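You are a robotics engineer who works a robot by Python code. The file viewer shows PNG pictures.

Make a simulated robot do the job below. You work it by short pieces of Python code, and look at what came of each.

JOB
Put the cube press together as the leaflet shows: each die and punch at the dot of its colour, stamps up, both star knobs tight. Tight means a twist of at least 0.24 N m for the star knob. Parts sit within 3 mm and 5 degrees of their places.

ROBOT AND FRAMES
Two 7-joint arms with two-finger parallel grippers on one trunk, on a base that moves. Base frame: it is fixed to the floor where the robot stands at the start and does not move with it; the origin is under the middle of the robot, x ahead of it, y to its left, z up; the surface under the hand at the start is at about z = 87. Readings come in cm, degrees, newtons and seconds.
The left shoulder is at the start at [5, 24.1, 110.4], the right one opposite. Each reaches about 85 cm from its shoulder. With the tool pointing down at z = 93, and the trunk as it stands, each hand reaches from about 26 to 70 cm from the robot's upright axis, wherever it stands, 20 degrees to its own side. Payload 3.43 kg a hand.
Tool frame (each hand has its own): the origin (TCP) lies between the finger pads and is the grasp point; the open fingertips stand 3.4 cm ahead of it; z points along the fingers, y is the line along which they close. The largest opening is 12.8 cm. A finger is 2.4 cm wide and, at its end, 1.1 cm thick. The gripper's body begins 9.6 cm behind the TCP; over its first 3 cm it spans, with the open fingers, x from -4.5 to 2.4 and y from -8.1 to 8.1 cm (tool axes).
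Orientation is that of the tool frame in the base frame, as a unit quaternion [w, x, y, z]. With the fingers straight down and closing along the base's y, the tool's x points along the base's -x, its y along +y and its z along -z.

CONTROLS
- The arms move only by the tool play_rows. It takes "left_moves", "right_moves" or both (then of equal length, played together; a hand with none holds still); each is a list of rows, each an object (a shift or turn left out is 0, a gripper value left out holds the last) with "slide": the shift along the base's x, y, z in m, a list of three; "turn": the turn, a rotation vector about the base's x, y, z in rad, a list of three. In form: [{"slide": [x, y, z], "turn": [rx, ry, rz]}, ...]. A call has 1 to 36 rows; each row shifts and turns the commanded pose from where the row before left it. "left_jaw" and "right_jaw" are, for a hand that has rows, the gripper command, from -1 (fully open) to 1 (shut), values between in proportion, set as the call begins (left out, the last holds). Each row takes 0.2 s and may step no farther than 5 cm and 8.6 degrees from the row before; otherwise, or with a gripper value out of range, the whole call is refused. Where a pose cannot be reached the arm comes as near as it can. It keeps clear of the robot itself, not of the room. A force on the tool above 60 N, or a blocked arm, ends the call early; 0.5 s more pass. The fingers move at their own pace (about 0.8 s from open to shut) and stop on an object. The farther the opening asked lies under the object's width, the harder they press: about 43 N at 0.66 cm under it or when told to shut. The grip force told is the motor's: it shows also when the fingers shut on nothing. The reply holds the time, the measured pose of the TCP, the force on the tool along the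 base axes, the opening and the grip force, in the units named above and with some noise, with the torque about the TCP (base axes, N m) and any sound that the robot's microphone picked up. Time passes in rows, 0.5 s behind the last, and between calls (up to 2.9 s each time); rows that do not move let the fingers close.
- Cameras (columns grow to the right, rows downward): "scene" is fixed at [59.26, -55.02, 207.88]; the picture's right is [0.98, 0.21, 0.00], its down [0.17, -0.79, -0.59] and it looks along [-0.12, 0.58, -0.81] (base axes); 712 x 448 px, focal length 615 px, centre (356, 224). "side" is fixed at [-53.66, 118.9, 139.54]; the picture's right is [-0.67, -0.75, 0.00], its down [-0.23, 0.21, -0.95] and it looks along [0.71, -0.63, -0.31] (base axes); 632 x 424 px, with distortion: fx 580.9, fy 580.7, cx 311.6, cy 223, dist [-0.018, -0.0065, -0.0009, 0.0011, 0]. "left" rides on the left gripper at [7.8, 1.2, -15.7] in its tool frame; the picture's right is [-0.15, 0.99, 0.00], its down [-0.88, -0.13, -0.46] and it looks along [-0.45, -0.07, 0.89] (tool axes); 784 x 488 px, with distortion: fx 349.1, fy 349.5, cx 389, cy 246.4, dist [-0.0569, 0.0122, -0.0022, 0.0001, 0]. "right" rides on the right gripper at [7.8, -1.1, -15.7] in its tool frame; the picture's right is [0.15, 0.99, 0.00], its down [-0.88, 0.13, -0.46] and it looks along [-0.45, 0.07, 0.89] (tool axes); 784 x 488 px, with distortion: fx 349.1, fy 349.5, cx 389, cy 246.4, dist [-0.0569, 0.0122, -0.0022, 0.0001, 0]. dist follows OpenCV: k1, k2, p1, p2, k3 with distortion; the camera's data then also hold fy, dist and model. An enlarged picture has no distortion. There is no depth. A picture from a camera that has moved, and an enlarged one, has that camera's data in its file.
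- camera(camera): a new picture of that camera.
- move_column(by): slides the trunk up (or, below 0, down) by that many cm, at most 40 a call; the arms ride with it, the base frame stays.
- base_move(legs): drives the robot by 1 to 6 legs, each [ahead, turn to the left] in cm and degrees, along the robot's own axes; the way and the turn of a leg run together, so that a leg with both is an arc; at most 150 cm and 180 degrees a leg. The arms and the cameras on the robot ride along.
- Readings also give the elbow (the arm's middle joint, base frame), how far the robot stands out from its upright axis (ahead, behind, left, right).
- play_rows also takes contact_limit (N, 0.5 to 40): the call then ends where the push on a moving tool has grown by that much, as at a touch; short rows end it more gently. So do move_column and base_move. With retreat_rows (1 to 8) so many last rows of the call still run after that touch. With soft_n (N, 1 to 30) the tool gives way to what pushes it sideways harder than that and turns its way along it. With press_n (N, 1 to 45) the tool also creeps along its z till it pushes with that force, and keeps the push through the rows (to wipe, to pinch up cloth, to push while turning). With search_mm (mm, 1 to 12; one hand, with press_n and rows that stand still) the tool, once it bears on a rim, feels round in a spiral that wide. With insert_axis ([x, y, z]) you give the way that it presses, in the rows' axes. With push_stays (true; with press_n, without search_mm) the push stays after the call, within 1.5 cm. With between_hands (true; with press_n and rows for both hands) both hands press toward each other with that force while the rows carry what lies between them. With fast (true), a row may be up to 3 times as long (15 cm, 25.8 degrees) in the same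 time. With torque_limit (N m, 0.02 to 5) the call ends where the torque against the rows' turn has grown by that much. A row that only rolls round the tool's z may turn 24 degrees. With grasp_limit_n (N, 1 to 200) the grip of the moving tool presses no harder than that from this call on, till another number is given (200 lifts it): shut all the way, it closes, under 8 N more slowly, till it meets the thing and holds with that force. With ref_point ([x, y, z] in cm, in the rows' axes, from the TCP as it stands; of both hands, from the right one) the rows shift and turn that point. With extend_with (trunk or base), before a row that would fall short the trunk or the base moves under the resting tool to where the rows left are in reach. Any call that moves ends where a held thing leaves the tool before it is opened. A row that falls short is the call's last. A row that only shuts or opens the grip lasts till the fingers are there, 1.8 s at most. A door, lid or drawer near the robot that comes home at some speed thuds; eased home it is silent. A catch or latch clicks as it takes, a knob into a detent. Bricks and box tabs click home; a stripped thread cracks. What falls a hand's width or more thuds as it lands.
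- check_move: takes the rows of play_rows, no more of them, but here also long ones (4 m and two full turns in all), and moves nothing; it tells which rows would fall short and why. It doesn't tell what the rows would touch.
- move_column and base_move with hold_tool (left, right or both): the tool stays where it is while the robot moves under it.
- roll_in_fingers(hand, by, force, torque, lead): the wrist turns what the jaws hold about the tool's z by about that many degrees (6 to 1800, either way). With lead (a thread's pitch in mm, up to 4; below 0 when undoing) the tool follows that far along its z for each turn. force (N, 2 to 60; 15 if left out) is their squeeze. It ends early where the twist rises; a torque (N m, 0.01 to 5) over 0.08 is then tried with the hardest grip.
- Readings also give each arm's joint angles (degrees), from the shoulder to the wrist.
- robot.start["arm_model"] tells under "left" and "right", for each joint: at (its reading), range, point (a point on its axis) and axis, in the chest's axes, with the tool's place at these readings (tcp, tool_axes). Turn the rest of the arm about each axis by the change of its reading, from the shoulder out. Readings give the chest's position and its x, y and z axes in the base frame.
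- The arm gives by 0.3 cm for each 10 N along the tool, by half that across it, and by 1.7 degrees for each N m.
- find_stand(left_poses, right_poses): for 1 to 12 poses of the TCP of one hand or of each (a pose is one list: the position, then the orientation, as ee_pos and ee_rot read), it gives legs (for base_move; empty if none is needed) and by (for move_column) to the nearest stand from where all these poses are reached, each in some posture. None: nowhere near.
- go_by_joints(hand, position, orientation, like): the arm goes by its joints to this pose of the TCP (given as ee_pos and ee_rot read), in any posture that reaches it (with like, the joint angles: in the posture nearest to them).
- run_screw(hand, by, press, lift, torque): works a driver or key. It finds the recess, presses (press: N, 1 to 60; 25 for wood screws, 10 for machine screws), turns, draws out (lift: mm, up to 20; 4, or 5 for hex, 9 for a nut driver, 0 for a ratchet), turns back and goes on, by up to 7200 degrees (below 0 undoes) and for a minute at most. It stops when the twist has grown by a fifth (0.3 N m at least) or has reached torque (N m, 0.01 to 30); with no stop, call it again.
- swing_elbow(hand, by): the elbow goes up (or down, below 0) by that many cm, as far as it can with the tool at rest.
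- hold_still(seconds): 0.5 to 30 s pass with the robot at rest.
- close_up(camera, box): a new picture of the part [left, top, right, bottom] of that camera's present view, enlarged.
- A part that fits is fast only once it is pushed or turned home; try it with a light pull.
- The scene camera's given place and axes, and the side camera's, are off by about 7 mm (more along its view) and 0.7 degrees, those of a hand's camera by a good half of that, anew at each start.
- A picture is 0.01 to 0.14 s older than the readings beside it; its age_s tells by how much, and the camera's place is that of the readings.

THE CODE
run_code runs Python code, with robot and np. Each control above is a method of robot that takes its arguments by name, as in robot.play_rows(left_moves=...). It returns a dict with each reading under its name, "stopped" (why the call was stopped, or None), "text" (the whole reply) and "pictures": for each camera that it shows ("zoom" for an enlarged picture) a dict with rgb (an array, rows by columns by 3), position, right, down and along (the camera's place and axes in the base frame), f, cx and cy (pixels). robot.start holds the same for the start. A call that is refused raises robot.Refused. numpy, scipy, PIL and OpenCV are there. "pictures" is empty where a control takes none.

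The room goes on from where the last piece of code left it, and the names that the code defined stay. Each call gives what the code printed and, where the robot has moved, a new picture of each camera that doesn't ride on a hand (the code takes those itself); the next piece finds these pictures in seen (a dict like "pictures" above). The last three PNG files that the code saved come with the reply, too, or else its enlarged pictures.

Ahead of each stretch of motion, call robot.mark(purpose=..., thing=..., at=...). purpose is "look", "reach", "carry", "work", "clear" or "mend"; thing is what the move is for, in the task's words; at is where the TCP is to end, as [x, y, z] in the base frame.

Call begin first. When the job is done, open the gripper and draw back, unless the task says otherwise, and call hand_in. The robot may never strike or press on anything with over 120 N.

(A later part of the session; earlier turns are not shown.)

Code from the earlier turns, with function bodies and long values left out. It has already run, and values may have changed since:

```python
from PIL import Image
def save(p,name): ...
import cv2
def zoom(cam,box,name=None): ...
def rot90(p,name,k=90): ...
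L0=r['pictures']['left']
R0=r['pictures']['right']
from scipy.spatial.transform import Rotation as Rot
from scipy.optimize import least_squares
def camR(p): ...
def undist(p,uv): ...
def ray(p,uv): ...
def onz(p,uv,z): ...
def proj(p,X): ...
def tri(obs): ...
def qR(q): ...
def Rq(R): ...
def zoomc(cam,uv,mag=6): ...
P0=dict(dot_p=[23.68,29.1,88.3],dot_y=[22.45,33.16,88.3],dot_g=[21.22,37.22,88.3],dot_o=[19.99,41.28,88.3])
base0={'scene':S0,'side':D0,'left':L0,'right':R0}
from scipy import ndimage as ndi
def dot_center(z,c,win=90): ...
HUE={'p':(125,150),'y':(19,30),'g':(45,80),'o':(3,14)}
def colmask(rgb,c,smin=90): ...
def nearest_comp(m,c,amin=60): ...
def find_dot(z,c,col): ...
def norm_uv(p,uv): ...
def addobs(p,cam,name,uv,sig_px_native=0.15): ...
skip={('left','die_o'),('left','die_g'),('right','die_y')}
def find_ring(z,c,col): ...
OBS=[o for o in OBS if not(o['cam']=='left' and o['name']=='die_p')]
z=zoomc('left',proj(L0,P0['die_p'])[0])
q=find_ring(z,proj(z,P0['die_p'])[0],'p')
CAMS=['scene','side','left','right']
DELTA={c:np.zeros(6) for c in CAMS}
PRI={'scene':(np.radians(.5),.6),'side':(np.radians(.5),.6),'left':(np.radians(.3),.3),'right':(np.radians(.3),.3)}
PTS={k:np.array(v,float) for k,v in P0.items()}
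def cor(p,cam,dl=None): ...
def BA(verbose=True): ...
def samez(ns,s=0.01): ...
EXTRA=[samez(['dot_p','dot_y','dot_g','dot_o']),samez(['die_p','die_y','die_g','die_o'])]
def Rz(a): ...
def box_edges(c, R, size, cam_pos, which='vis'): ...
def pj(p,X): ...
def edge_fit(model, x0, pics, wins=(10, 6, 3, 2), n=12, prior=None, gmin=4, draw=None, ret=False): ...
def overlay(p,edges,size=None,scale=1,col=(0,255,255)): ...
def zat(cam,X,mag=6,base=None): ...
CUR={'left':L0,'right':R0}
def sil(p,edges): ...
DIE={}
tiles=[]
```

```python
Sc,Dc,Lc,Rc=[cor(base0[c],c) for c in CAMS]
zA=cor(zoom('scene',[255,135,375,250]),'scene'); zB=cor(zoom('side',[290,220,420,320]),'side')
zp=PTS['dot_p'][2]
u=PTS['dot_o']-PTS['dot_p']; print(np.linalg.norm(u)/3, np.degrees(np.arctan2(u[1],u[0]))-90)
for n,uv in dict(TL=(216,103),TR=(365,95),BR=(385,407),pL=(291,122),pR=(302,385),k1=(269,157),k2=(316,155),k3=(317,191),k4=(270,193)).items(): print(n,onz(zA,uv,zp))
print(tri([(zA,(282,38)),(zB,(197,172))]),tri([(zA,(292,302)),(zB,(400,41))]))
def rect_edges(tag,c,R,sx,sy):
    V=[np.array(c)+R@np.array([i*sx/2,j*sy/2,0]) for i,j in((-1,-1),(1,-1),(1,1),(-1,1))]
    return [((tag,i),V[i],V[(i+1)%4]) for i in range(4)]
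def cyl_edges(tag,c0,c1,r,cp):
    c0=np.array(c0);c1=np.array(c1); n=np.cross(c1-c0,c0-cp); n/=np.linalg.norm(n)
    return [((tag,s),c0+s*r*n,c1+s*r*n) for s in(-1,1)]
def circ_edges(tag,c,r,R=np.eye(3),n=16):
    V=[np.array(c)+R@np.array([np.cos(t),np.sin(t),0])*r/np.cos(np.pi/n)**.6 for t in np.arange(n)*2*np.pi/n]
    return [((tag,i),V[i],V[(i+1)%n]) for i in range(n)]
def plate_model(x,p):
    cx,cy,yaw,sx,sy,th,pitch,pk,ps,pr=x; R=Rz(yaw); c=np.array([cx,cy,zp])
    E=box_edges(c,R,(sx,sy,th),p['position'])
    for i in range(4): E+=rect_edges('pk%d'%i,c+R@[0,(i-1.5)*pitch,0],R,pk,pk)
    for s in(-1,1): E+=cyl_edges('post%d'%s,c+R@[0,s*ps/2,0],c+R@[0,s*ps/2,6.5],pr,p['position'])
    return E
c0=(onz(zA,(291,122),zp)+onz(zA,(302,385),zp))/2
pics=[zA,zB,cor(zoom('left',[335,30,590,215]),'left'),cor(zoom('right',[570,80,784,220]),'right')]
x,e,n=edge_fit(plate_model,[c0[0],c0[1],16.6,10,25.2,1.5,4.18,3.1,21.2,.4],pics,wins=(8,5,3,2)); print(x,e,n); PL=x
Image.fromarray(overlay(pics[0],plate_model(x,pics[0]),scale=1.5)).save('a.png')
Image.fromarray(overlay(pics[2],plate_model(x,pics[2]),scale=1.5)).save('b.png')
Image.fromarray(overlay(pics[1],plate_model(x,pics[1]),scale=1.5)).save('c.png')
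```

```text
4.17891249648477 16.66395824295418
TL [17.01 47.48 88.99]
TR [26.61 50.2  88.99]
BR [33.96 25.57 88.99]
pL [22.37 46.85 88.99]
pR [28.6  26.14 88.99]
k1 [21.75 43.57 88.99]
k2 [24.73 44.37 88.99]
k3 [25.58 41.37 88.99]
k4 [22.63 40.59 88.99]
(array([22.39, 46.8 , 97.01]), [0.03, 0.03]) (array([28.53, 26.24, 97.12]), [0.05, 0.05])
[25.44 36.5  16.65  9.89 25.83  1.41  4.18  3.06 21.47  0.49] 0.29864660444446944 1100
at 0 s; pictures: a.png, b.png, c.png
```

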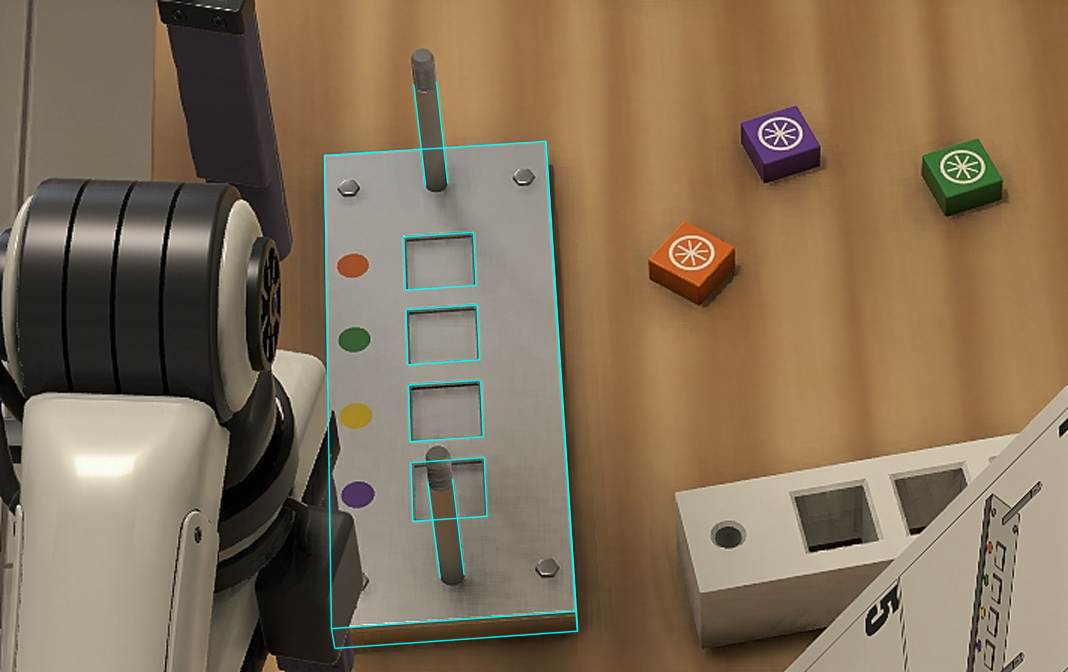

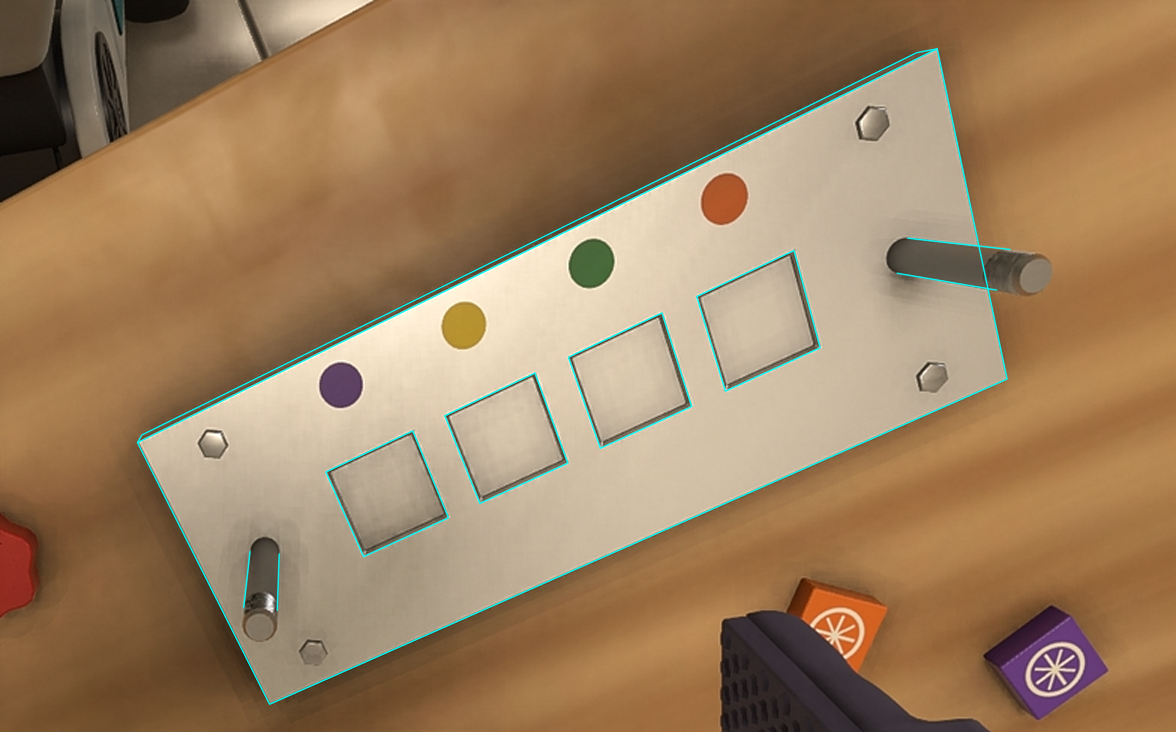

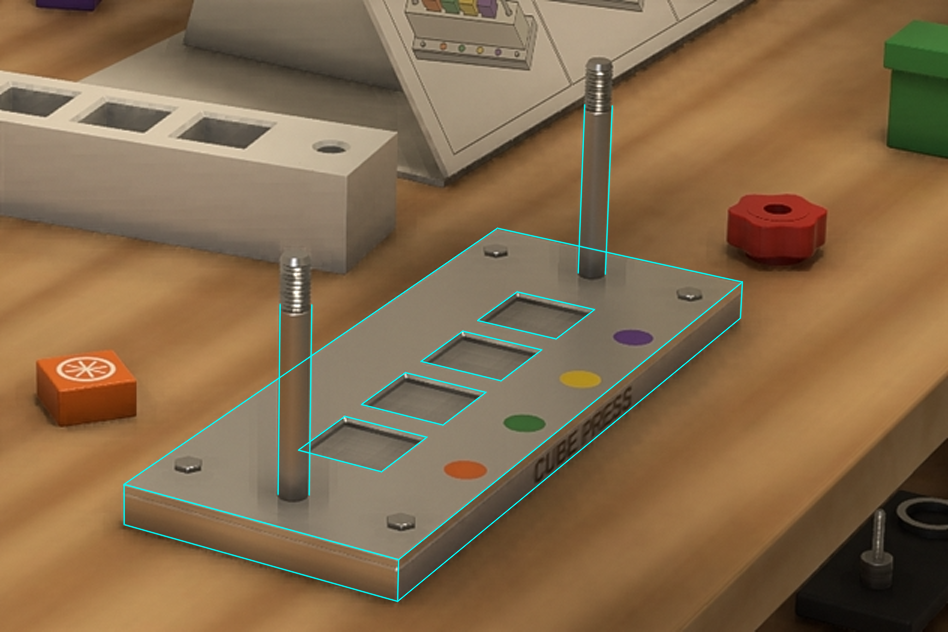

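```python
ZT=PTS['die_o'][2]-1.4; print('table',ZT)
def punch_model_f(fix=None):
    def m(x,p):
        cx,cy,zt,yaw,hx,hy,hh,sw=x; R=Rz(yaw); c=np.array([cx,cy,zt]); cp=p['position']
        E=[(('h',)+k,A,B) for k,A,B in box_edges(c,R,(hx,hy,hh),cp)]
        for k,A,B in box_edges(c,R,(sw,sw,zt-ZT),cp):
            if k[0]=='v': E.append((('s',)+k,A+(B-A)*.5,B))
            elif k[2]==1: E.append((('s',)+k,A,B))
        return E
    return m
pm=punch_model_f()
PUN={};tiles=[]
init={'p':[(Sc,(468,288)),(Dc,(291,204))],'o':[(Sc,(449,138)),(Dc,(166,251))],'g':[(Sc,(284,315)),(Dc,(428,226))],'y':[(Sc,(341,112)),(Dc,(226,299))]}
for c in 'ogyp':
    X,er=tri(init[c]); cams=['scene','side']+{'g':['left','right'],'y':['left']}.get(c,[])
    pics=[zat(k,X-[0,0,2],5) for k in cams]
    ms=[ndi.binary_fill_holes(nearest_comp(colmask(p['rgb'],c),pj(p,X-[0,0,2])[0],300)) for p in pics]
    def silp(p,X,a): return sil(p,box_edges(X,Rz(a),(3.3,3.3,1.2),p['position']))|sil(p,box_edges(X,Rz(a),(2.8,2.8,X[2]-ZT),p['position']))
    sc=[(sum((lambda s:(s&m).sum()/(s|m).sum())(silp(p,X,a)) for p,m in zip(pics,ms)),a) for a in range(-45,45,3)]
    a=max(sc)[1]
    x,e,n=edge_fit(pm,[*X,a,3.3,3.3,1.2,2.8],pics,wins=(10,8,5,3,2),gmin=2); print(c,X,er,a,x,e,n); PUN[c]=x
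    row=[overlay(p,pm(x,p),(280,280)) for p in pics]; row+=[np.zeros((280,280,3),np.uint8)]*(4-len(row)); tiles.append(np.hstack(row))
Image.fromarray(np.vstack(tiles)).save('a.png')
zC=cor(zoom('side',[230,190,360,275]),'side'); zD=cor(zoom('scene',[330,180,460,262]),'scene'); zE=cor(zoom('left',[350,210,540,360]),'left')
save(zD,'b.png'); save(zE,'c.png')
```

```text
table 87.4865947957026
o [59.41 61.77 92.11] [0.02, 0.02] -27 [ 59.29  61.93  92.1  -25.17   3.22   3.25   1.08   2.68] 0.3314486940139132 253
g [31.25  2.84 92.06] [0.02, 0.02] 21 [31.24  2.78 92.1  17.49  3.24  3.25  1.12  2.72] 0.44134032240163734 486
y [29.6  65.54 92.21] [0.0, 0.0] -3 [29.61 65.48 92.13  0.03  3.22  3.26  1.09  2.71] 0.42328148198024307 473
p [68.71 17.17 92.36] [0.0, 0.0] -45 [ 68.8   17.06  92.12 -54.85   3.21   3.23   1.12   2.67] 0.24876099746745745 245
at 0 s; pictures: a.png, b.png, c.png
```

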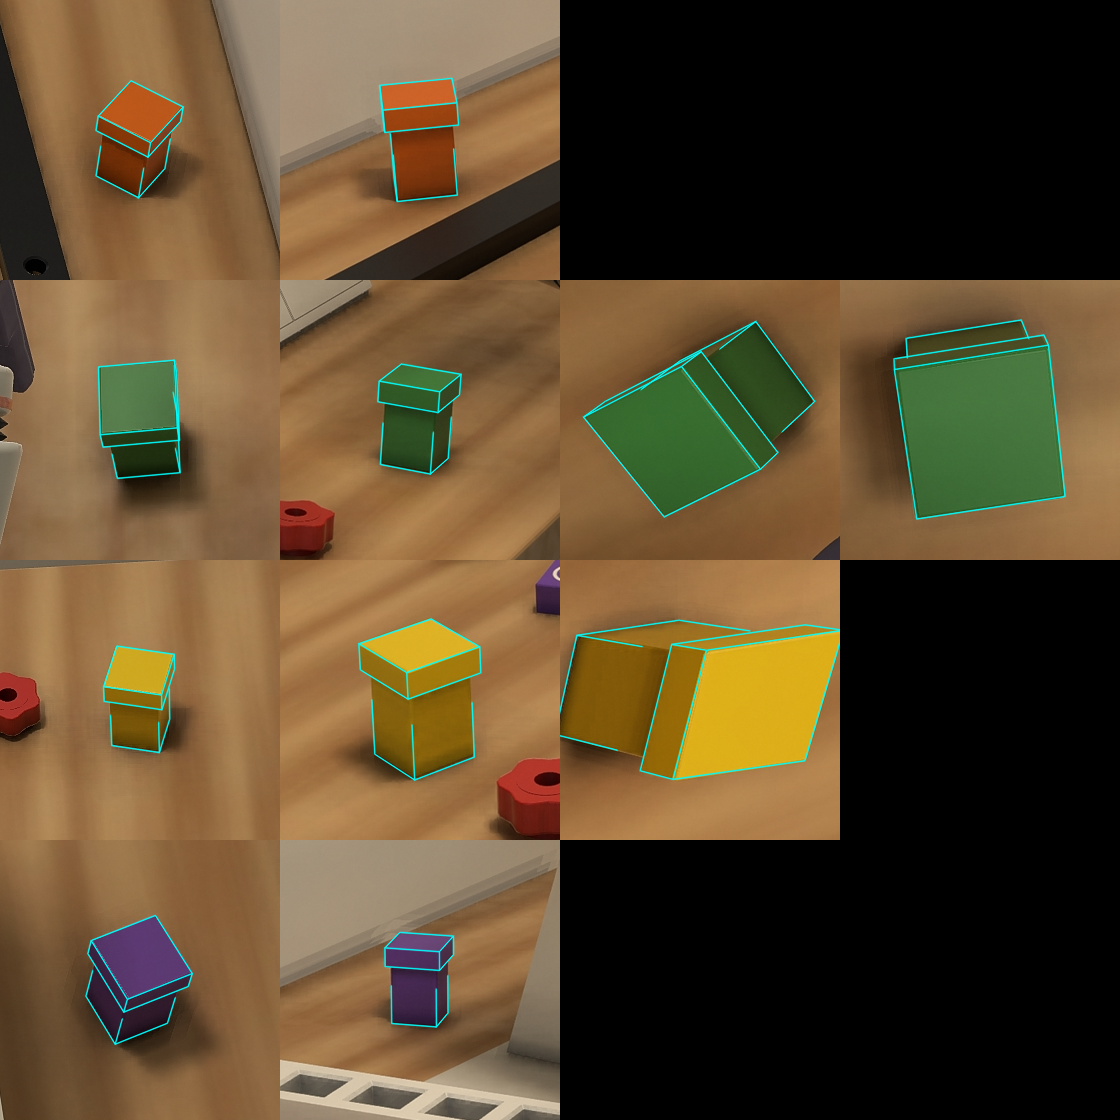

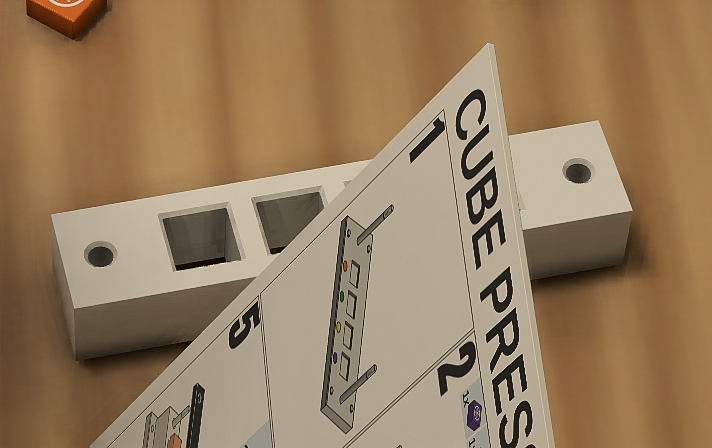

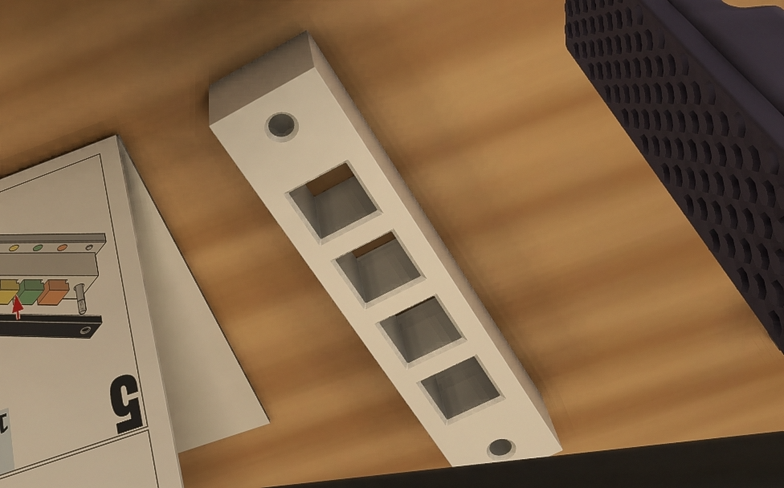

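```python
h1,e1=tri([(zD,(100,254)),(zE,(281,124)),(zC,(497,263))]); h2,e2=tri([(zD,(578,171)),(zE,(501,447)),(zC,(115,202))]); print(h1,e1,h2,e2,np.linalg.norm(h2-h1))
def block_model(x,p):
    cx,cy,zt,yaw,sx,sy,sz,pk,hr=x; R=Rz(yaw); c=np.array([cx,cy,zt])
    E=box_edges(c,R,(sx,sy,sz),p['position'])
    for i in range(4): E+=rect_edges('pk%d'%i,c+R@[0,(i-1.5)*PL[6],0],R,pk,pk)
    for s in(-1,1): E+=circ_edges('h%d'%s,c+R@[0,s*PL[8]/2,0],hr,R,10)
    return E
m=(h1+h2)/2; ya=np.degrees(np.arctan2(*(h2-h1)[[1,0]]))-90
x,e,n=edge_fit(block_model,[*m,ya,4.6,24.8,m[2]-ZT,3.2,.75],[zC,zD,zE],wins=(8,5,3,2),gmin=2); print('block',x,e,n); BLK=x
Image.fromarray(np.vstack([overlay(p,block_model(x,p),(630,400)) for p in (zC,zD,zE)])).save('a.png')
zF=cor(zoom('scene',[385,95,475,185]),'scene'); zG=cor(zoom('side',[120,235,240,315]),'side')
h1,e1=tri([(zF,(268,83)),(zG,(117,319))]); h2,e2=tri([(zF,(343,367)),(zG,(470,135))]); print(h1,e1,h2,e2,np.linalg.norm(h2-h1))
def bar_model(x,p):
    cx,cy,zt,yaw,sx,sy,sz=x; R=Rz(yaw); c=np.array([cx,cy,zt])
    return box_edges(c,R,(sx,sy,sz),p['position'])
m=(h1+h2)/2; ya=np.degrees(np.arctan2(*(h1-h2)[[1,0]]))-90
x,e,n=edge_fit(bar_model,[*m,ya,2.8,24.4,m[2]-ZT],[zF,zG],wins=(8,5,3,2),gmin=2); print('bar',x,e,n); BAR=x
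Image.fromarray(np.vstack([overlay(p,bar_model(x,p),(630,400)) for p in (zF,zG)])).save('b.png')
KN={}
KN['R']=tri([(Sc,(287,266)),(Dc,(403,254)),(Lc,(307,173)),(Rc,(535,145))])[0];KN['L']=tri([(Sc,(314.5,117.5)),(Dc,(252.5,327)),(Lc,(699,70))])[0]; print(KN)
kp={};tiles=[]
for k,cams in(('R',CAMS),('L',CAMS[:3])):
    row=[]
    for c in cams:
        z=zat(c,KN[k]); kp[k,c]=z; q=pj(z,KN[k])[0]; t=cv2.getRectSubPix(z['rgb'],(200,200),(float(q[0]),float(q[1]))); row.append(cv2.resize(t,None,fx=1.5,fy=1.5,interpolation=cv2.INTER_CUBIC))
    row+=[np.zeros((300,300,3),np.uint8)]*(4-len(row)); tiles.append(np.hstack(row))
Image.fromarray(np.vstack(tiles)).save('c.png')
print('leaf TL',tri([(zD,(490,43)),(Dc,(302,138))]),'BL',onz(zE,(117,135),ZT),'foot back',onz(zE,(269,423),ZT),'TR',tri([(Sc,(451,389)),(Dc,(380,119))]),'BR',onz(Sc,(356,443),ZT),'footBR',onz(Sc,(455,440),ZT))
```

```text
[39.47 28.8  91.39] [0.04, 0.07, 0.04] [59.06 37.5  91.38] [0.05, 0.1, 0.07] 21.427766868480504
block [ 49.31  33.14  91.28 -66.     5.14  24.79   3.77   2.86   0.55] 0.42041098377646824 892
[48.22 73.42 88.66] [0.03, 0.03] [55.26 53.14 88.66] [0.04, 0.04] 21.468576717923284
bar [51.73 63.3  88.67 19.14  3.14 24.81  1.16] 0.20367318244025967 168
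{'R': array([27.75, 16.73, 89.04]), 'L': array([22.16, 65.02, 89.23])}
leaf TL (array([ 55.16,  24.75, 114.03]), [0.05, 0.05]) BL [40.9  21.2  87.49] foot back [59.24 26.07 87.49] TR (array([ 65.8 , -15.62, 113.83]), [0.37, 0.37]) BR [ 51.32 -18.84  87.49] footBR [ 69.98 -14.38  87.49]
at 0 s; pictures: a.png, b.png, c.png
```

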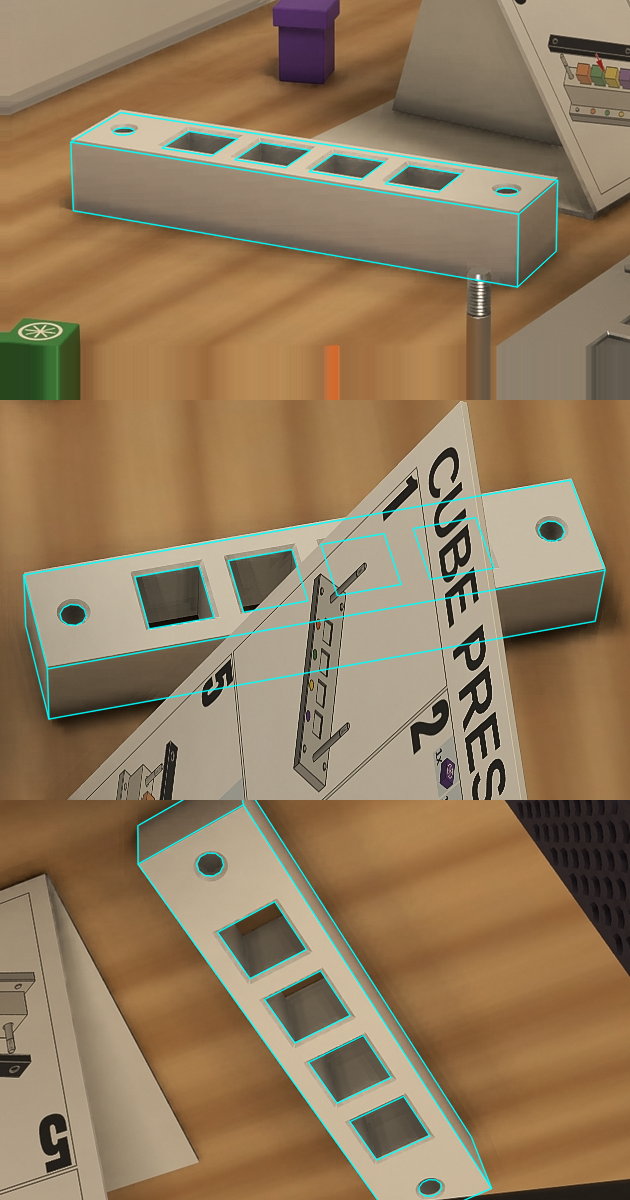

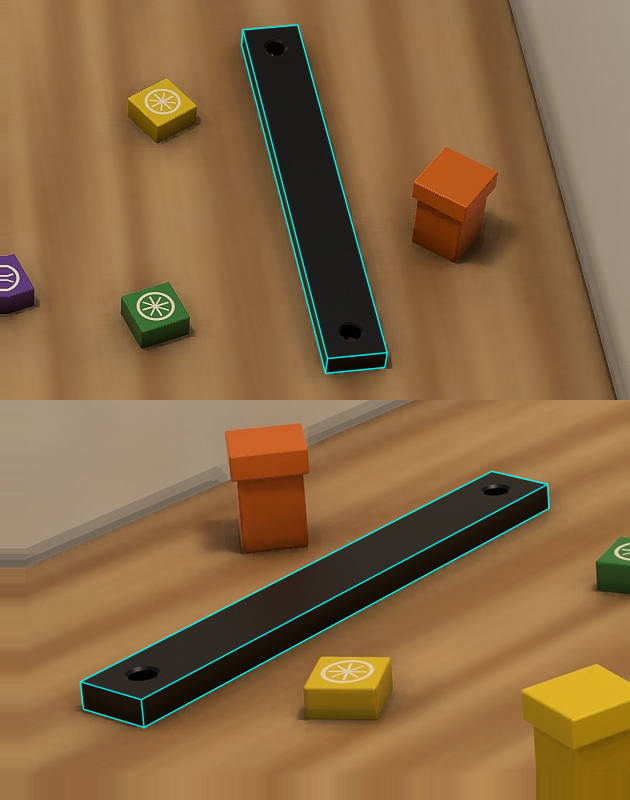

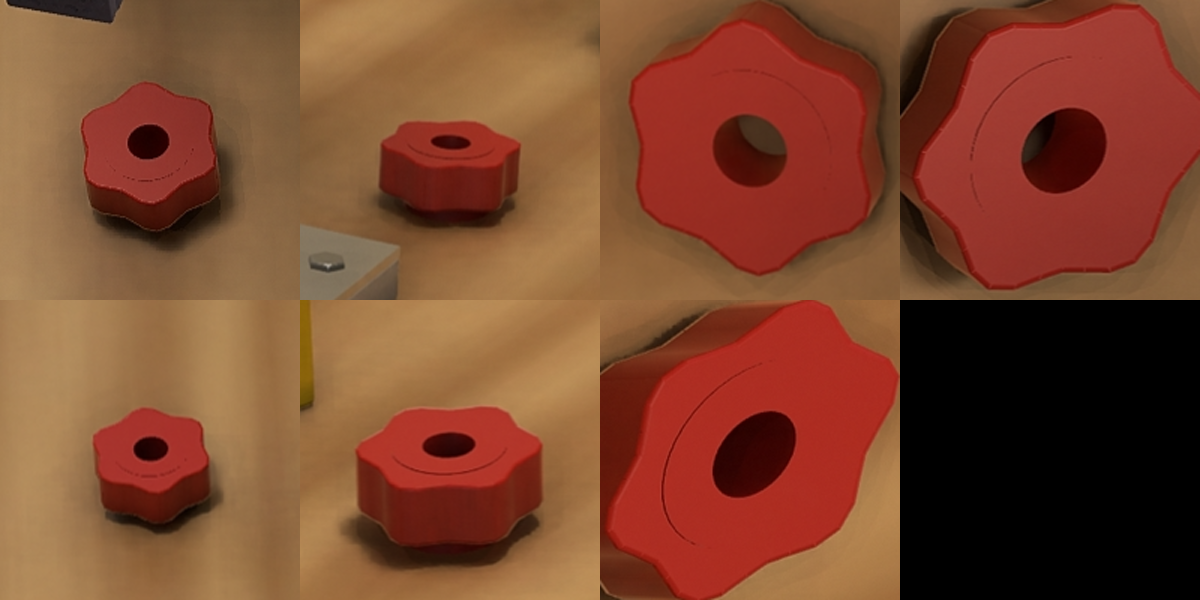

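```python
ST=dict(robot.start)
def tool(h,st=None):
    st=st or ST; return np.array(st[h+'_ee_pos'],float),qR(st[h+'_ee_rot'])
def finger_edges(h,w=None,st=None):
    st=st or ST; t,R=tool(h,st); w=st[h+'_gripper_width'] if w is None else w; E=[]
    for s in(-1,1):
        V=[t+R@[x,s*(w/2+y),3.4] for x,y in((-1.2,0),(1.2,0),(1.2,1.1),(-1.2,1.1))]
        for i in range(4): E.append(((s,i),V[i],V[(i+1)%4])); E.append(((s,'v',i),V[i],V[i]-R[:,2]*3.4))
    return E
def body_edges(h,st=None):
    t,R=tool(h,st); V=lambda x,y,z:t+R@[x,y,z]; E=[]
    for z in(-9.6,-12.6):
        C=[V(-4.5,-8.1,z),V(2.4,-8.1,z),V(2.4,8.1,z),V(-4.5,8.1,z)]
        E+=[(0,C[i],C[(i+1)%4]) for i in range(4)]
    return E
t,R=tool('left')
ims=[]
for s in(-1,1):
    z=zat('left',t+R@[0,s*6.6,2.8]); ims.append(overlay(z,finger_edges('left')))
Image.fromarray(np.vstack(ims)).save('a.png')
z=zat('side',t+[0,-6,4],3); i1=overlay(z,finger_edges('left')+body_edges('left')+finger_edges('right'),scale=1.3)
z=zat('scene',t+[0,0,8],3.5); i2=overlay(z,finger_edges('left')+body_edges('left'),scale=1.3)
Image.fromarray(i1).save('b.png');Image.fromarray(i2).save('c.png')
```

```text
at 0 s; pictures: a.png, b.png, c.png
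```

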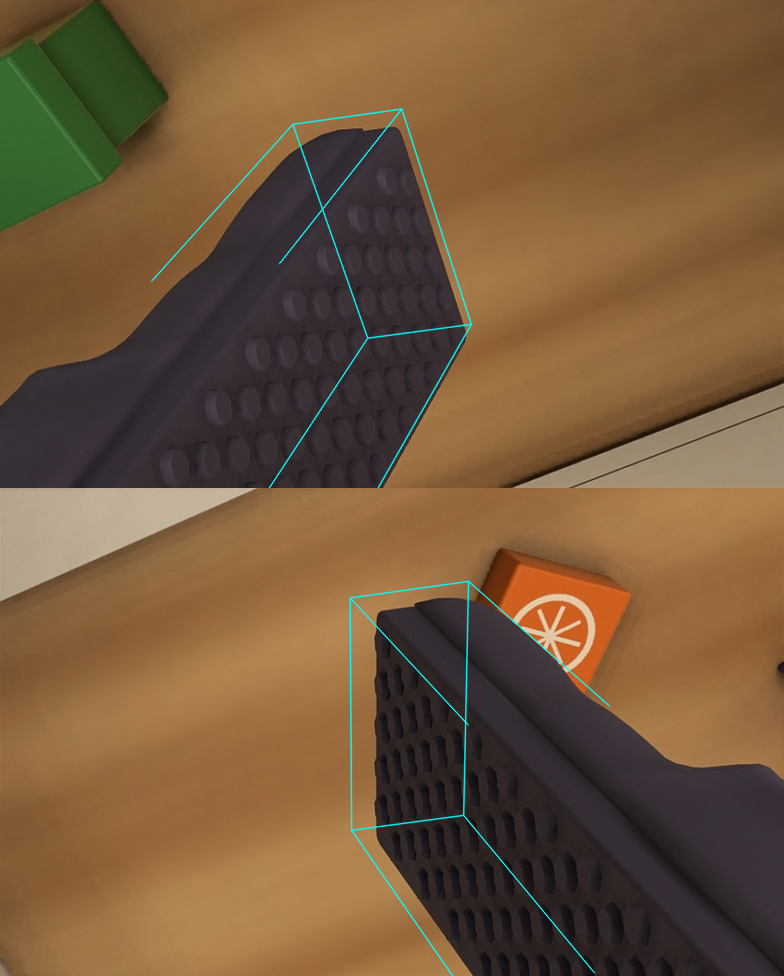

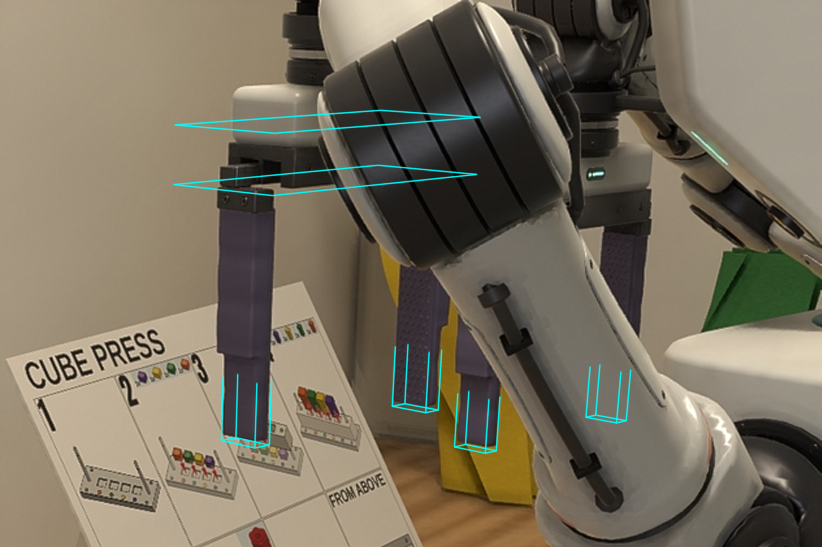

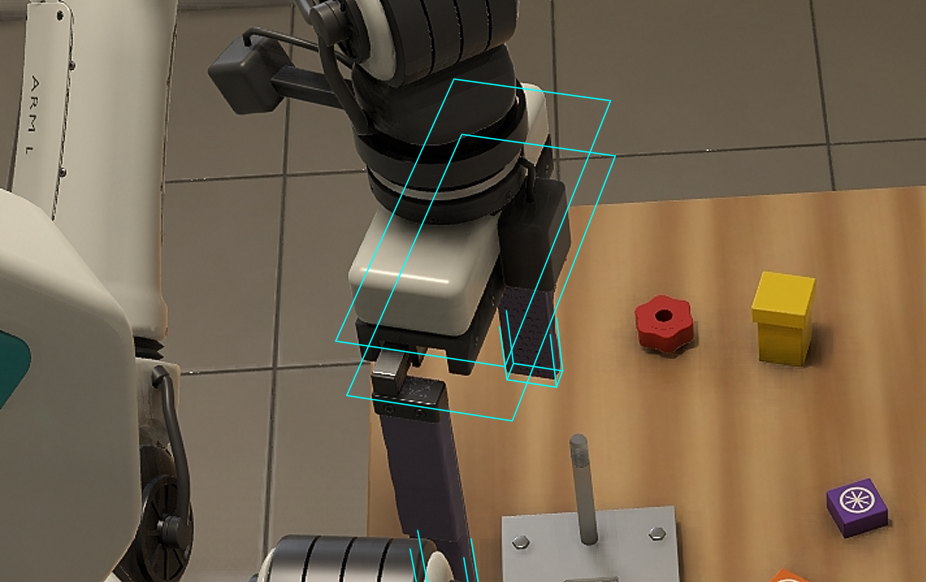

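```python
RP=Rz(PL[2]); CP=np.array([PL[0],PL[1],zp])
PK={c:CP+RP@[0,(i-1.5)*PL[6],0] for i,c in enumerate('pygo')}; print(PK)
z=zat('right',PK['y']); E=rect_edges('a',PK['y'],RP,3.06,3.06)+rect_edges('b',PK['y']-[0,0,.4],RP,2.86,2.86)
i1=cv2.resize(z['rgb'],None,fx=2,fy=2,interpolation=cv2.INTER_CUBIC)[250:750,500:1100]; i2=overlay(z,E,scale=2)[250:750,500:1100]
Image.fromarray(np.hstack([i1,i2])).save('a.png')
print('fin foot',onz(zC,(385,183),ZT+.3),onz(zC,(550,218),ZT+.3))
R00=np.diag([-1.,1,-1])
def RT(psi,tilt=0): # tilt>0: wrist leans away from the camera side
    return Rz(psi)@R00@Rot.from_euler('y',tilt,degrees=True).as_matrix()
print(RT(125.15,50)[:,2])
AM=robot.start['arm_model']
def fk(h,q,chest=None):
    m=AM[h]; chest=np.array(robot.start['chest position']) if chest is None else chest
    T=np.eye(4); pts=[]
    for i in range(7):
        p=np.array(m['point'][i]);a=np.array(m['axis'][i]); pts.append(T[:3,:3]@p+T[:3,3]+chest)
        R=Rot.from_rotvec(a/np.linalg.norm(a)*np.radians(q[i]-m['at'][i])).as_matrix(); A=np.eye(4);A[:3,:3]=R;A[:3,3]=p-R@p; T=T@A
    return T[:3,:3]@m['tcp']+T[:3,3]+chest, T[:3,:3]@np.array(m['tool_axes']).T, np.array(pts)
def rows_to(p0,R0_,wps):
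    rows=[]
    for p,R in wps:
        rows.append(dict(slide=[float(v) for v in (np.array(p)-p0)/100],turn=[float(v) for v in Rot.from_matrix(R@R0_.T).as_rotvec()])); p0=np.array(p,float);R0_=R
    return rows
t,R=tool('left'); PSI=PL[2]+90
wps=[([34.3,45.3,96],RT(67.35)),([34.3,45.3,91.5],RT(67.35)),(PK['o']+[0,0,14],RT(PSI)),(PK['o']+[0,0,3.6],RT(PSI)),(PK['p']+[0,0,3.6],RT(PSI)),([42.8,67.7,91.5],RT(137.65)),([49.3,33.1,92],RT(24)),(CP+[0,0,14],RT(PSI)),([51.7,63.3,91.2],RT(109)),([59.3,61.9,94],RT(64.8))]
r=robot.check_move(left_moves=rows_to(t,R,wps)); print(r['text'])
```

```text
{'p': array([27.23, 30.5 , 88.99]), 'y': array([26.03, 34.5 , 88.99]), 'g': array([24.84, 38.5 , 88.99]), 'o': array([23.64, 42.5 , 88.99])}
fin foot [60.16 17.8  87.79] [49.71 14.94 87.79]
[ 0.44 -0.63 -0.64]
left hand would fall short: row 9, 10 (row 9: joint 1 at its end (1 is at the shoulder); short by 1.3 cm and 0.0 degrees; no clear posture reaches the last pose from here; it does with the base 20.0 cm ahead and 0.0 to the left; it does with the tool turned by [27.0, -13.0, 0.0] degrees about the base axes; with extend_with the robot looks for a place from which the rows are in reach)
at 0 s; pictures: scene, side, a.png
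```

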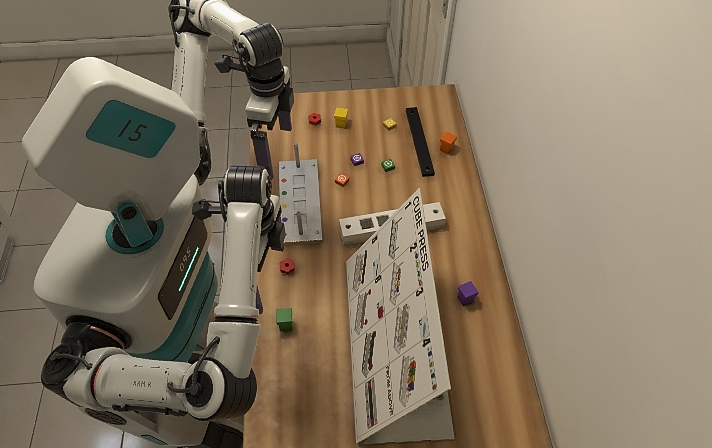

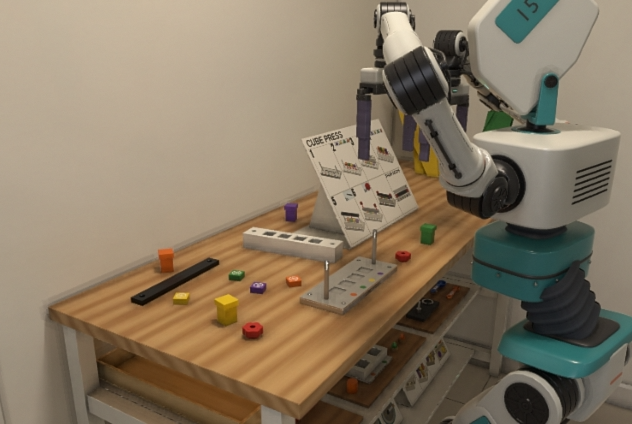

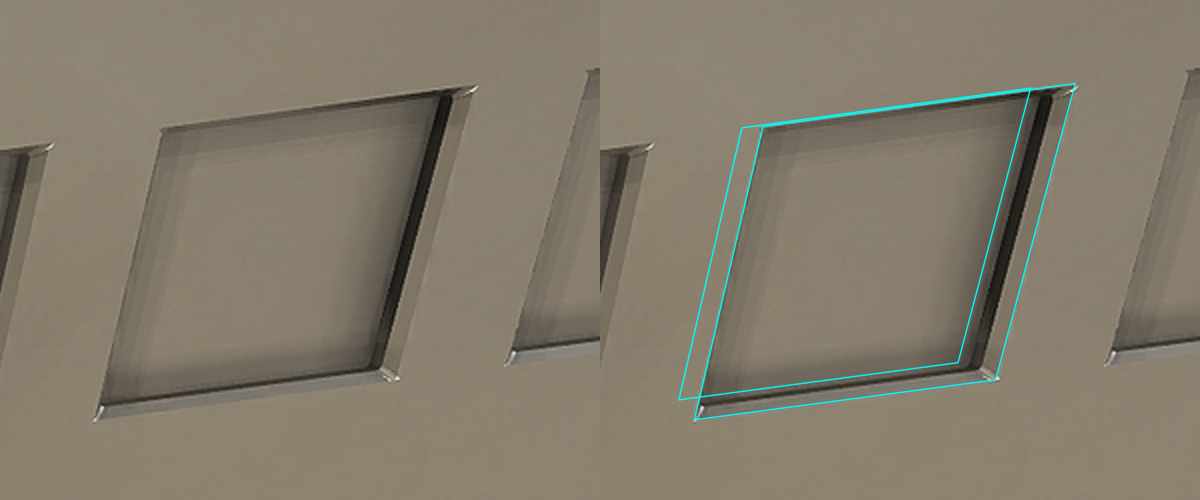

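```python
from scipy.spatial.transform import Slerp
from scipy.interpolate import BSpline
LOG=[]
def upd(r,show=True,h='left'):
    global ST
    ST.update({k:v for k,v in r.items() if k not in('pictures',)}); LOG.append(r)
    if show:
        t,R=tool(h); print('t',r.get('time_s'),'stopped',r['stopped'],'| pos',t,'psi %.2f'%psi_of(R),'z',R[:,2].round(3),'F',r[h+'_force'],'T',r[h+'_wrist_torque'],'w',r[h+'_gripper_width'],'gf',r[h+'_grasp_force'])
        known=set(robot.start.keys()); ex={k:v for k,v in r.items() if k not in known}
        if ex: print('  extra',ex)
    return r
def psi_of(R): return np.degrees(np.arctan2(-R[0,1],R[1,1]))
def jaw(w): return float(np.clip(1-w/6.4,-1,1))
def path(ctrl,Rs,rs=None,v=3.8,w=7.0,n=None,acc=2.0):
    # ctrl: B-spline control points; Rs: orientations at fractions rs of the way
    C=np.array(ctrl,float); k=min(len(C)-1,3 if len(C)==4 else 2); kn=np.r_[[0]*k,np.linspace(0,1,len(C)-k+1),[1]*k]
    uu=np.linspace(0,1,400); P=BSpline(kn,C,k)(uu); L=np.r_[0,np.cumsum(np.linalg.norm(np.diff(P,axis=0),axis=1))]
    f=L/L[-1] if L[-1]>1e-6 else uu
    rs=np.linspace(0,1,len(Rs)) if rs is None else np.array(rs,float)
    sl=Slerp(np.arange(len(Rs)),Rot.from_matrix(np.array(Rs))); g=np.interp(f,rs,np.arange(len(Rs)))
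    g2=ndi.gaussian_filter1d(g,8,mode='nearest'); g=(g2-g2[0])/(g2[-1]-g2[0])*(len(Rs)-1); g=np.clip(g,0,len(Rs)-1)
    Q=sl(g); A=np.degrees((Q[1:]*Q[:-1].inv()).magnitude())
    s=np.r_[0,np.cumsum(np.maximum(np.diff(L)/v,A/w)+1e-9)]
    N=n or int(np.ceil(s[-1]+acc)); tt=(np.arange(N)+.5); sp=np.minimum(1,np.minimum(tt,N-tt)/max(acc,1e-3)); ss=np.cumsum(sp)/sp.sum()*s[-1]
    ui=np.interp(ss,s,uu); ui[-1]=1
    return [(BSpline(kn,C,k)(x),sl(np.interp(x,uu,g)).as_matrix()) for x in ui]
def play(wps,h='left',w=None,show=True,start=None,**kw):
    t,R=start or tool(h); rows=rows_to(t,R,wps); a={h+'_moves':rows}
    if w is not None: a[h+'_jaw']=jaw(w)
    return upd(robot.play_rows(**a,**kw),show,h)
def check(wps,h='left'):
    t,R=tool(h); return robot.check_move(**{h+'_moves':rows_to(t,R,wps)})['text']
def snap(h='left'):
    CUR[h]=robot.camera(camera=h)['pictures'][h]; return cor(CUR[h],h)
def mark(p,thing,at): robot.mark(purpose=p,thing=thing,at=[round(float(v),2) for v in at])
t,R=tool('left'); X=PTS['die_o']; hov=np.array([X[0],X[1],ZT+3.4+3.6])
wps=path([t,[32,42,113],hov+[0,0,8],hov],[R,RT(DIE['o'][0]+90)],[0,.9]); print(len(wps),check(wps))
mark('reach','orange die',[X[0],X[1],ZT+3.9])
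play(wps,w=5.0); print(hov); print(ST['text'])
p=snap(); save(p,'a.png')
```

```text
13 every row is in reach
t 3.0 stopped None | pos [34.26 45.45 94.43] psi 67.57 z [-0. -0. -1.] F [-0.3, 0.0, 0.3] T [-0.01, -0.02, 0.0] w 5.02 gf 0.0
  extra {"left joints allow a turn about the tool's z of": [80.0, -290.0]}
[34.29 45.26 94.49]
time_s: 3.0
left_ee_pos: [34.26, 45.45, 94.43]
left_ee_rot: [-0.001, -0.556, 0.831, 0.0]
left_force: [-0.3, 0.0, 0.3]
left_wrist_torque: [-0.01, -0.02, 0.0]
left_gripper_width: 5.02
left_grasp_force: 0.0
left_joint angles: [9.8, 107.7, -7.8, 112.9, -73.0, 85.6, -92.8]
left_elbow: [5.52, 53.75, 120.13]
right_ee_pos: [30.5, 0.57, 112.9]
right_ee_rot: [0.0, 0.0, 1.0, 0.0]
right_force: [-0.4, -0.1, 0.4]
right_wrist_torque: [0.02, -0.01, -0.03]
right_gripper_width: 12.82
right_grasp_force: 0.0
right_joint angles: [113.3, 7.6, -64.4, 95.4, -61.7, 113.8, -80.7]
right_elbow: [33.56, -26.57, 123.52]
left joints allow a turn about the tool's z of: [80.0, -290.0]
trunk travel left (down, up): [-27.5, 12.6]
robot x, y, heading: [-0.13, -0.06, 0.2]
stands out: [41.2, 28.0, 60.4, 32.4]
chest position: [-0.02, 0.01, 110.47]
chest axes: [[1.0, 0.0, 0.0], [0.0, 1.0, 0.0001], [0.0, -0.0001, 1.0]]
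at 3 s; pictures: scene, side, a.png
```

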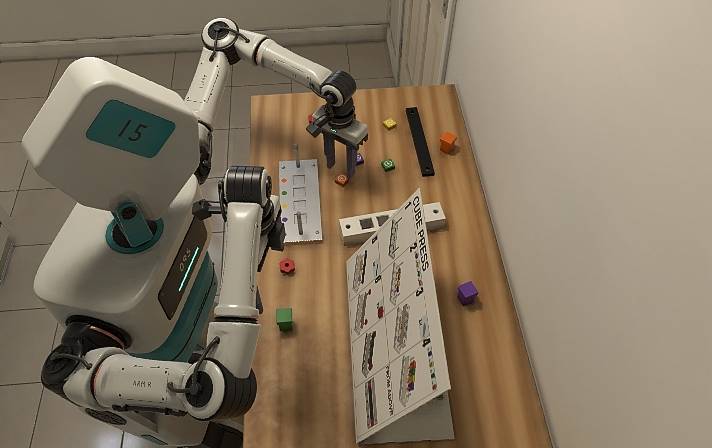

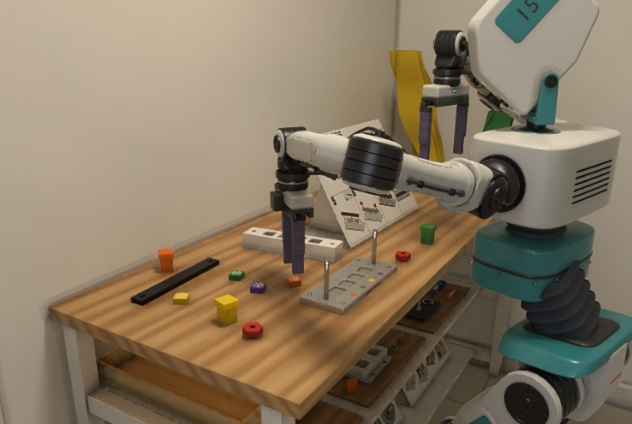

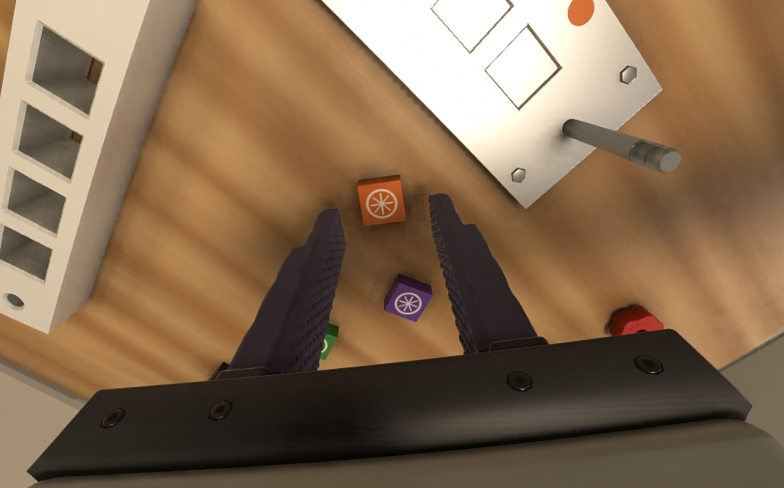

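```python
def observe(names,h='left',sig=0.12,mag=5):
    out={};tiles=[]
    for n in names:
        z=zat(h,PTS[n],mag); c=pj(z,PTS[n])[0]
        if not(30<c[0]<z['rgb'].shape[1]-30 and 30<c[1]<z['rgb'].shape[0]-30): print(n,'out of view',c); continue
        q=(find_dot if n.startswith('dot') else find_ring)(z,c,n[4])
        if q is None: print(n,'none'); continue
        addobs(z['raw'],h,n,q,sig); print(n,'pred',c,'seen',q,'err cm',onz(z,q,PTS[n][2])-PTS[n])
        im=z['rgb'].copy(); cv2.circle(im,(int(round(q[0])),int(round(q[1]))),2,(255,0,255),-1); tiles.append(cv2.getRectSubPix(im,(220,220),(float(q[0]),float(q[1]))))
    return np.hstack(tiles) if tiles else None
print(CUR['left']['position'],CUR['left']['age_s'])
im=observe(['die_o','die_p','dot_o']); Image.fromarray(im).save('a.png')
BA()
t,R=tool('left')
z=zat('left',t+R@[0,0,3],4); Image.fromarray(overlay(z,finger_edges('left'),scale=1.5)).save('b.png')
z=zat('side',t+R@[0,0,3],6); z2=zat('scene',t+R@[0,0,3],6); Image.fromarray(np.hstack([overlay(z,finger_edges('left'),(500,600),scale=2),overlay(z2,finger_edges('left'),(500,600),scale=2)])).save('c.png')
```

```text
[ 30.2   38.8  110.14] 0.084
die_o pred [394.1  248.85] seen [387.92 257.05] err cm [0.12 0.05 0.  ]
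die_p pred [392.71 244.67] seen [385.98 248.54] err cm [0.12 0.01 0.  ]
dot_o pred [390.69  43.59] seen [375.7   65.72] err cm [0.19 0.11 0.  ]
scene [0.37 0.12 0.41] [-0.05 -0.17 -0.25] sd [0.11 0.13 0.14] [0.36 0.31 0.31]
side [-0.41  0.2  -0.13] [-0.17  0.08 -0.2 ] sd [0.09 0.15 0.07] [0.3  0.27 0.2 ]
left [-0.11  0.04  0.03] [ 0.26 -0.18  0.24] sd [0.11 0.09 0.13] [0.06 0.12 0.19]
right [ 0.13  0.27 -0.19] [-0.08  0.11 -0.19] sd [0.08 0.1  0.13] [0.09 0.14 0.2 ]
die_g [45.03 52.75 88.79] [0.07 0.08 0.23]
die_o [34.29 45.37 88.79] [0.05 0.06 0.23]
die_p [36.67 53.08 88.79] [0.06 0.06 0.23]
die_y [42.77 67.82 88.79] [0.09 0.09 0.23]
dot_g [21.2  37.55 88.89] [0.03 0.04 0.22]
dot_o [19.99 41.57 88.89] [0.03 0.04 0.22]
dot_p [23.6  29.52 88.89] [0.05 0.05 0.22]
dot_y [22.4  33.53 88.89] [0.04 0.04 0.22]
rms 0.38779764766143204 []
at 3 s; pictures: a.png, b.png, c.png
```

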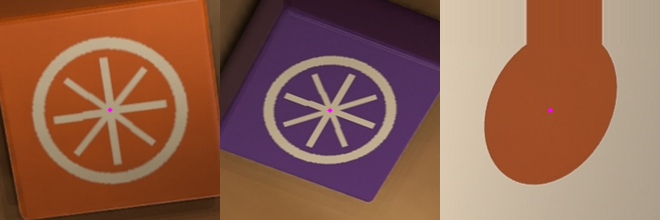

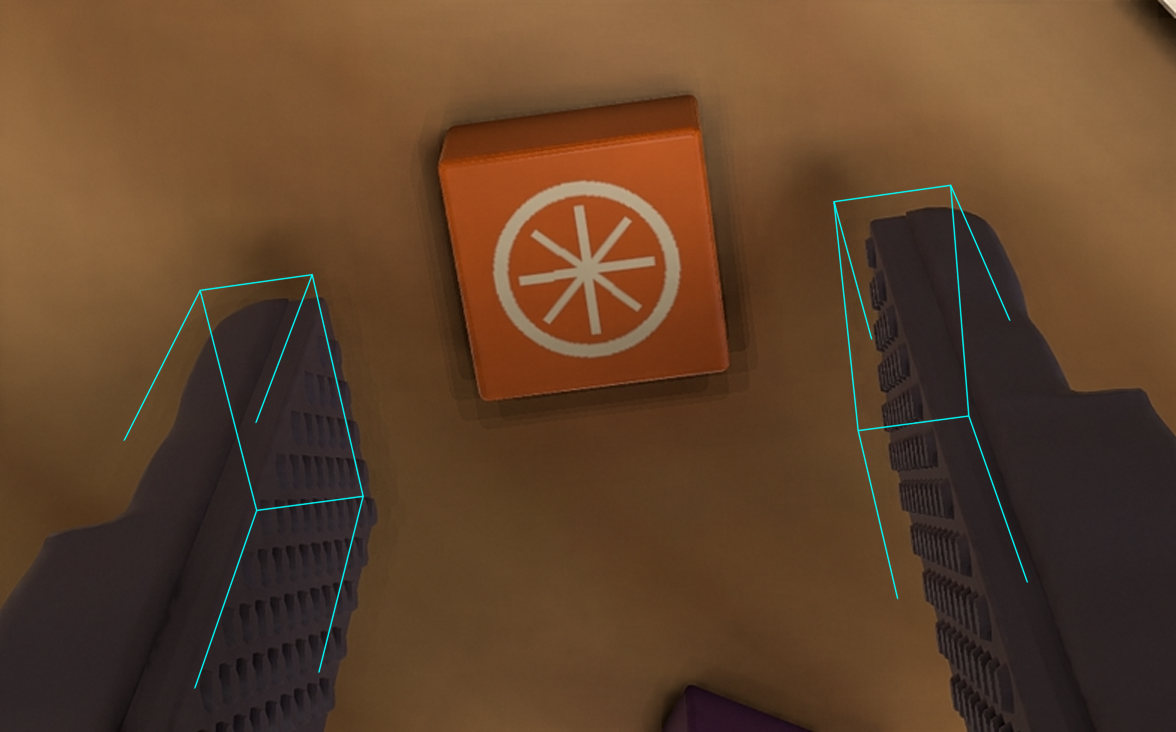

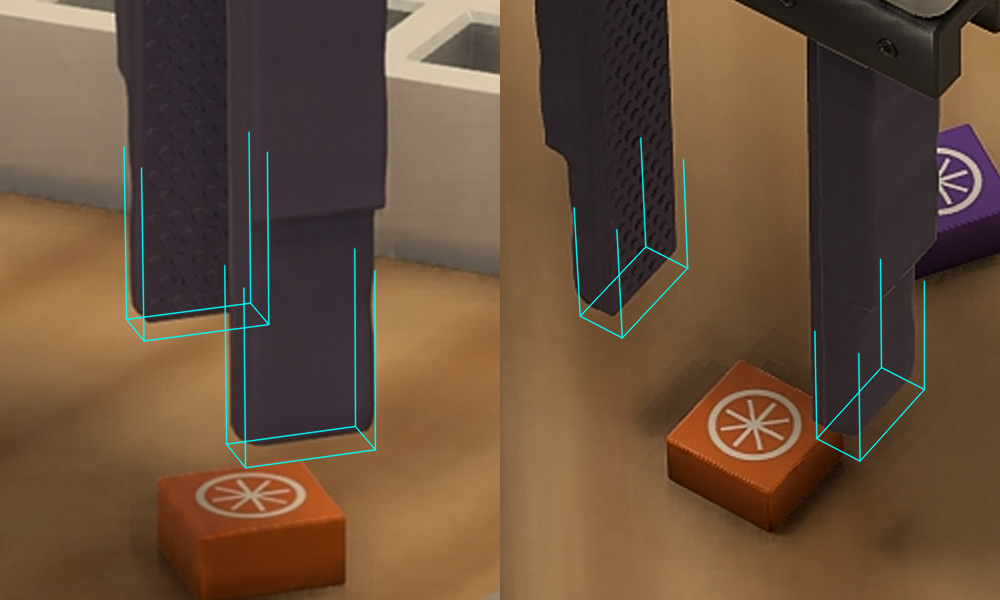

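```python
OBS=OBS[:-1]
r=robot.camera(camera='left'); print(r.keys()); print(r['text'])
def mount(p,t,R): return R.T@(np.array(p['position'])-t), R.T@camR(p)
m0=mount(L0,*tool('left',robot.start)); m1=mount(CUR['left'],*tool('left')); print(m0[0],m1[0]); print(np.round(m0[1].T,4).tolist(),np.round(m1[1].T,4).tolist())
zf=zat('left',t+R@[0,0,3],6)
tiles=[]
for im,pts,s in((L0['rgb'],[(268,219),(501,186)],18),(CUR['left']['rgb'],[(337,209),(430,196)],18)):
    for q in pts:
        a=cv2.resize(im[q[1]-8:q[1]+9,q[0]-8:q[0]+9],None,fx=s,fy=s,interpolation=cv2.INTER_CUBIC); cv2.drawMarker(a,(153,153),(0,255,255),cv2.MARKER_CROSS,10); tiles.append(a)
Image.fromarray(np.hstack(tiles)).save('a.png'); save(zf,'b.png')
```

```text
dict_keys(['stopped', 'text', 'taken', 'pictures'])
taken
[  7.77   1.29 -15.64] [  7.72   1.23 -15.7 ]
[[-0.1446, 0.9895, 0.0007], [-0.8802, -0.1283, -0.4569], [-0.452, -0.0667, 0.8895]] [[-0.1446, 0.9895, -0.0007], [-0.8792, -0.1288, -0.4586], [-0.4539, -0.0657, 0.8886]]
at 3 s; pictures: a.png, b.png
```

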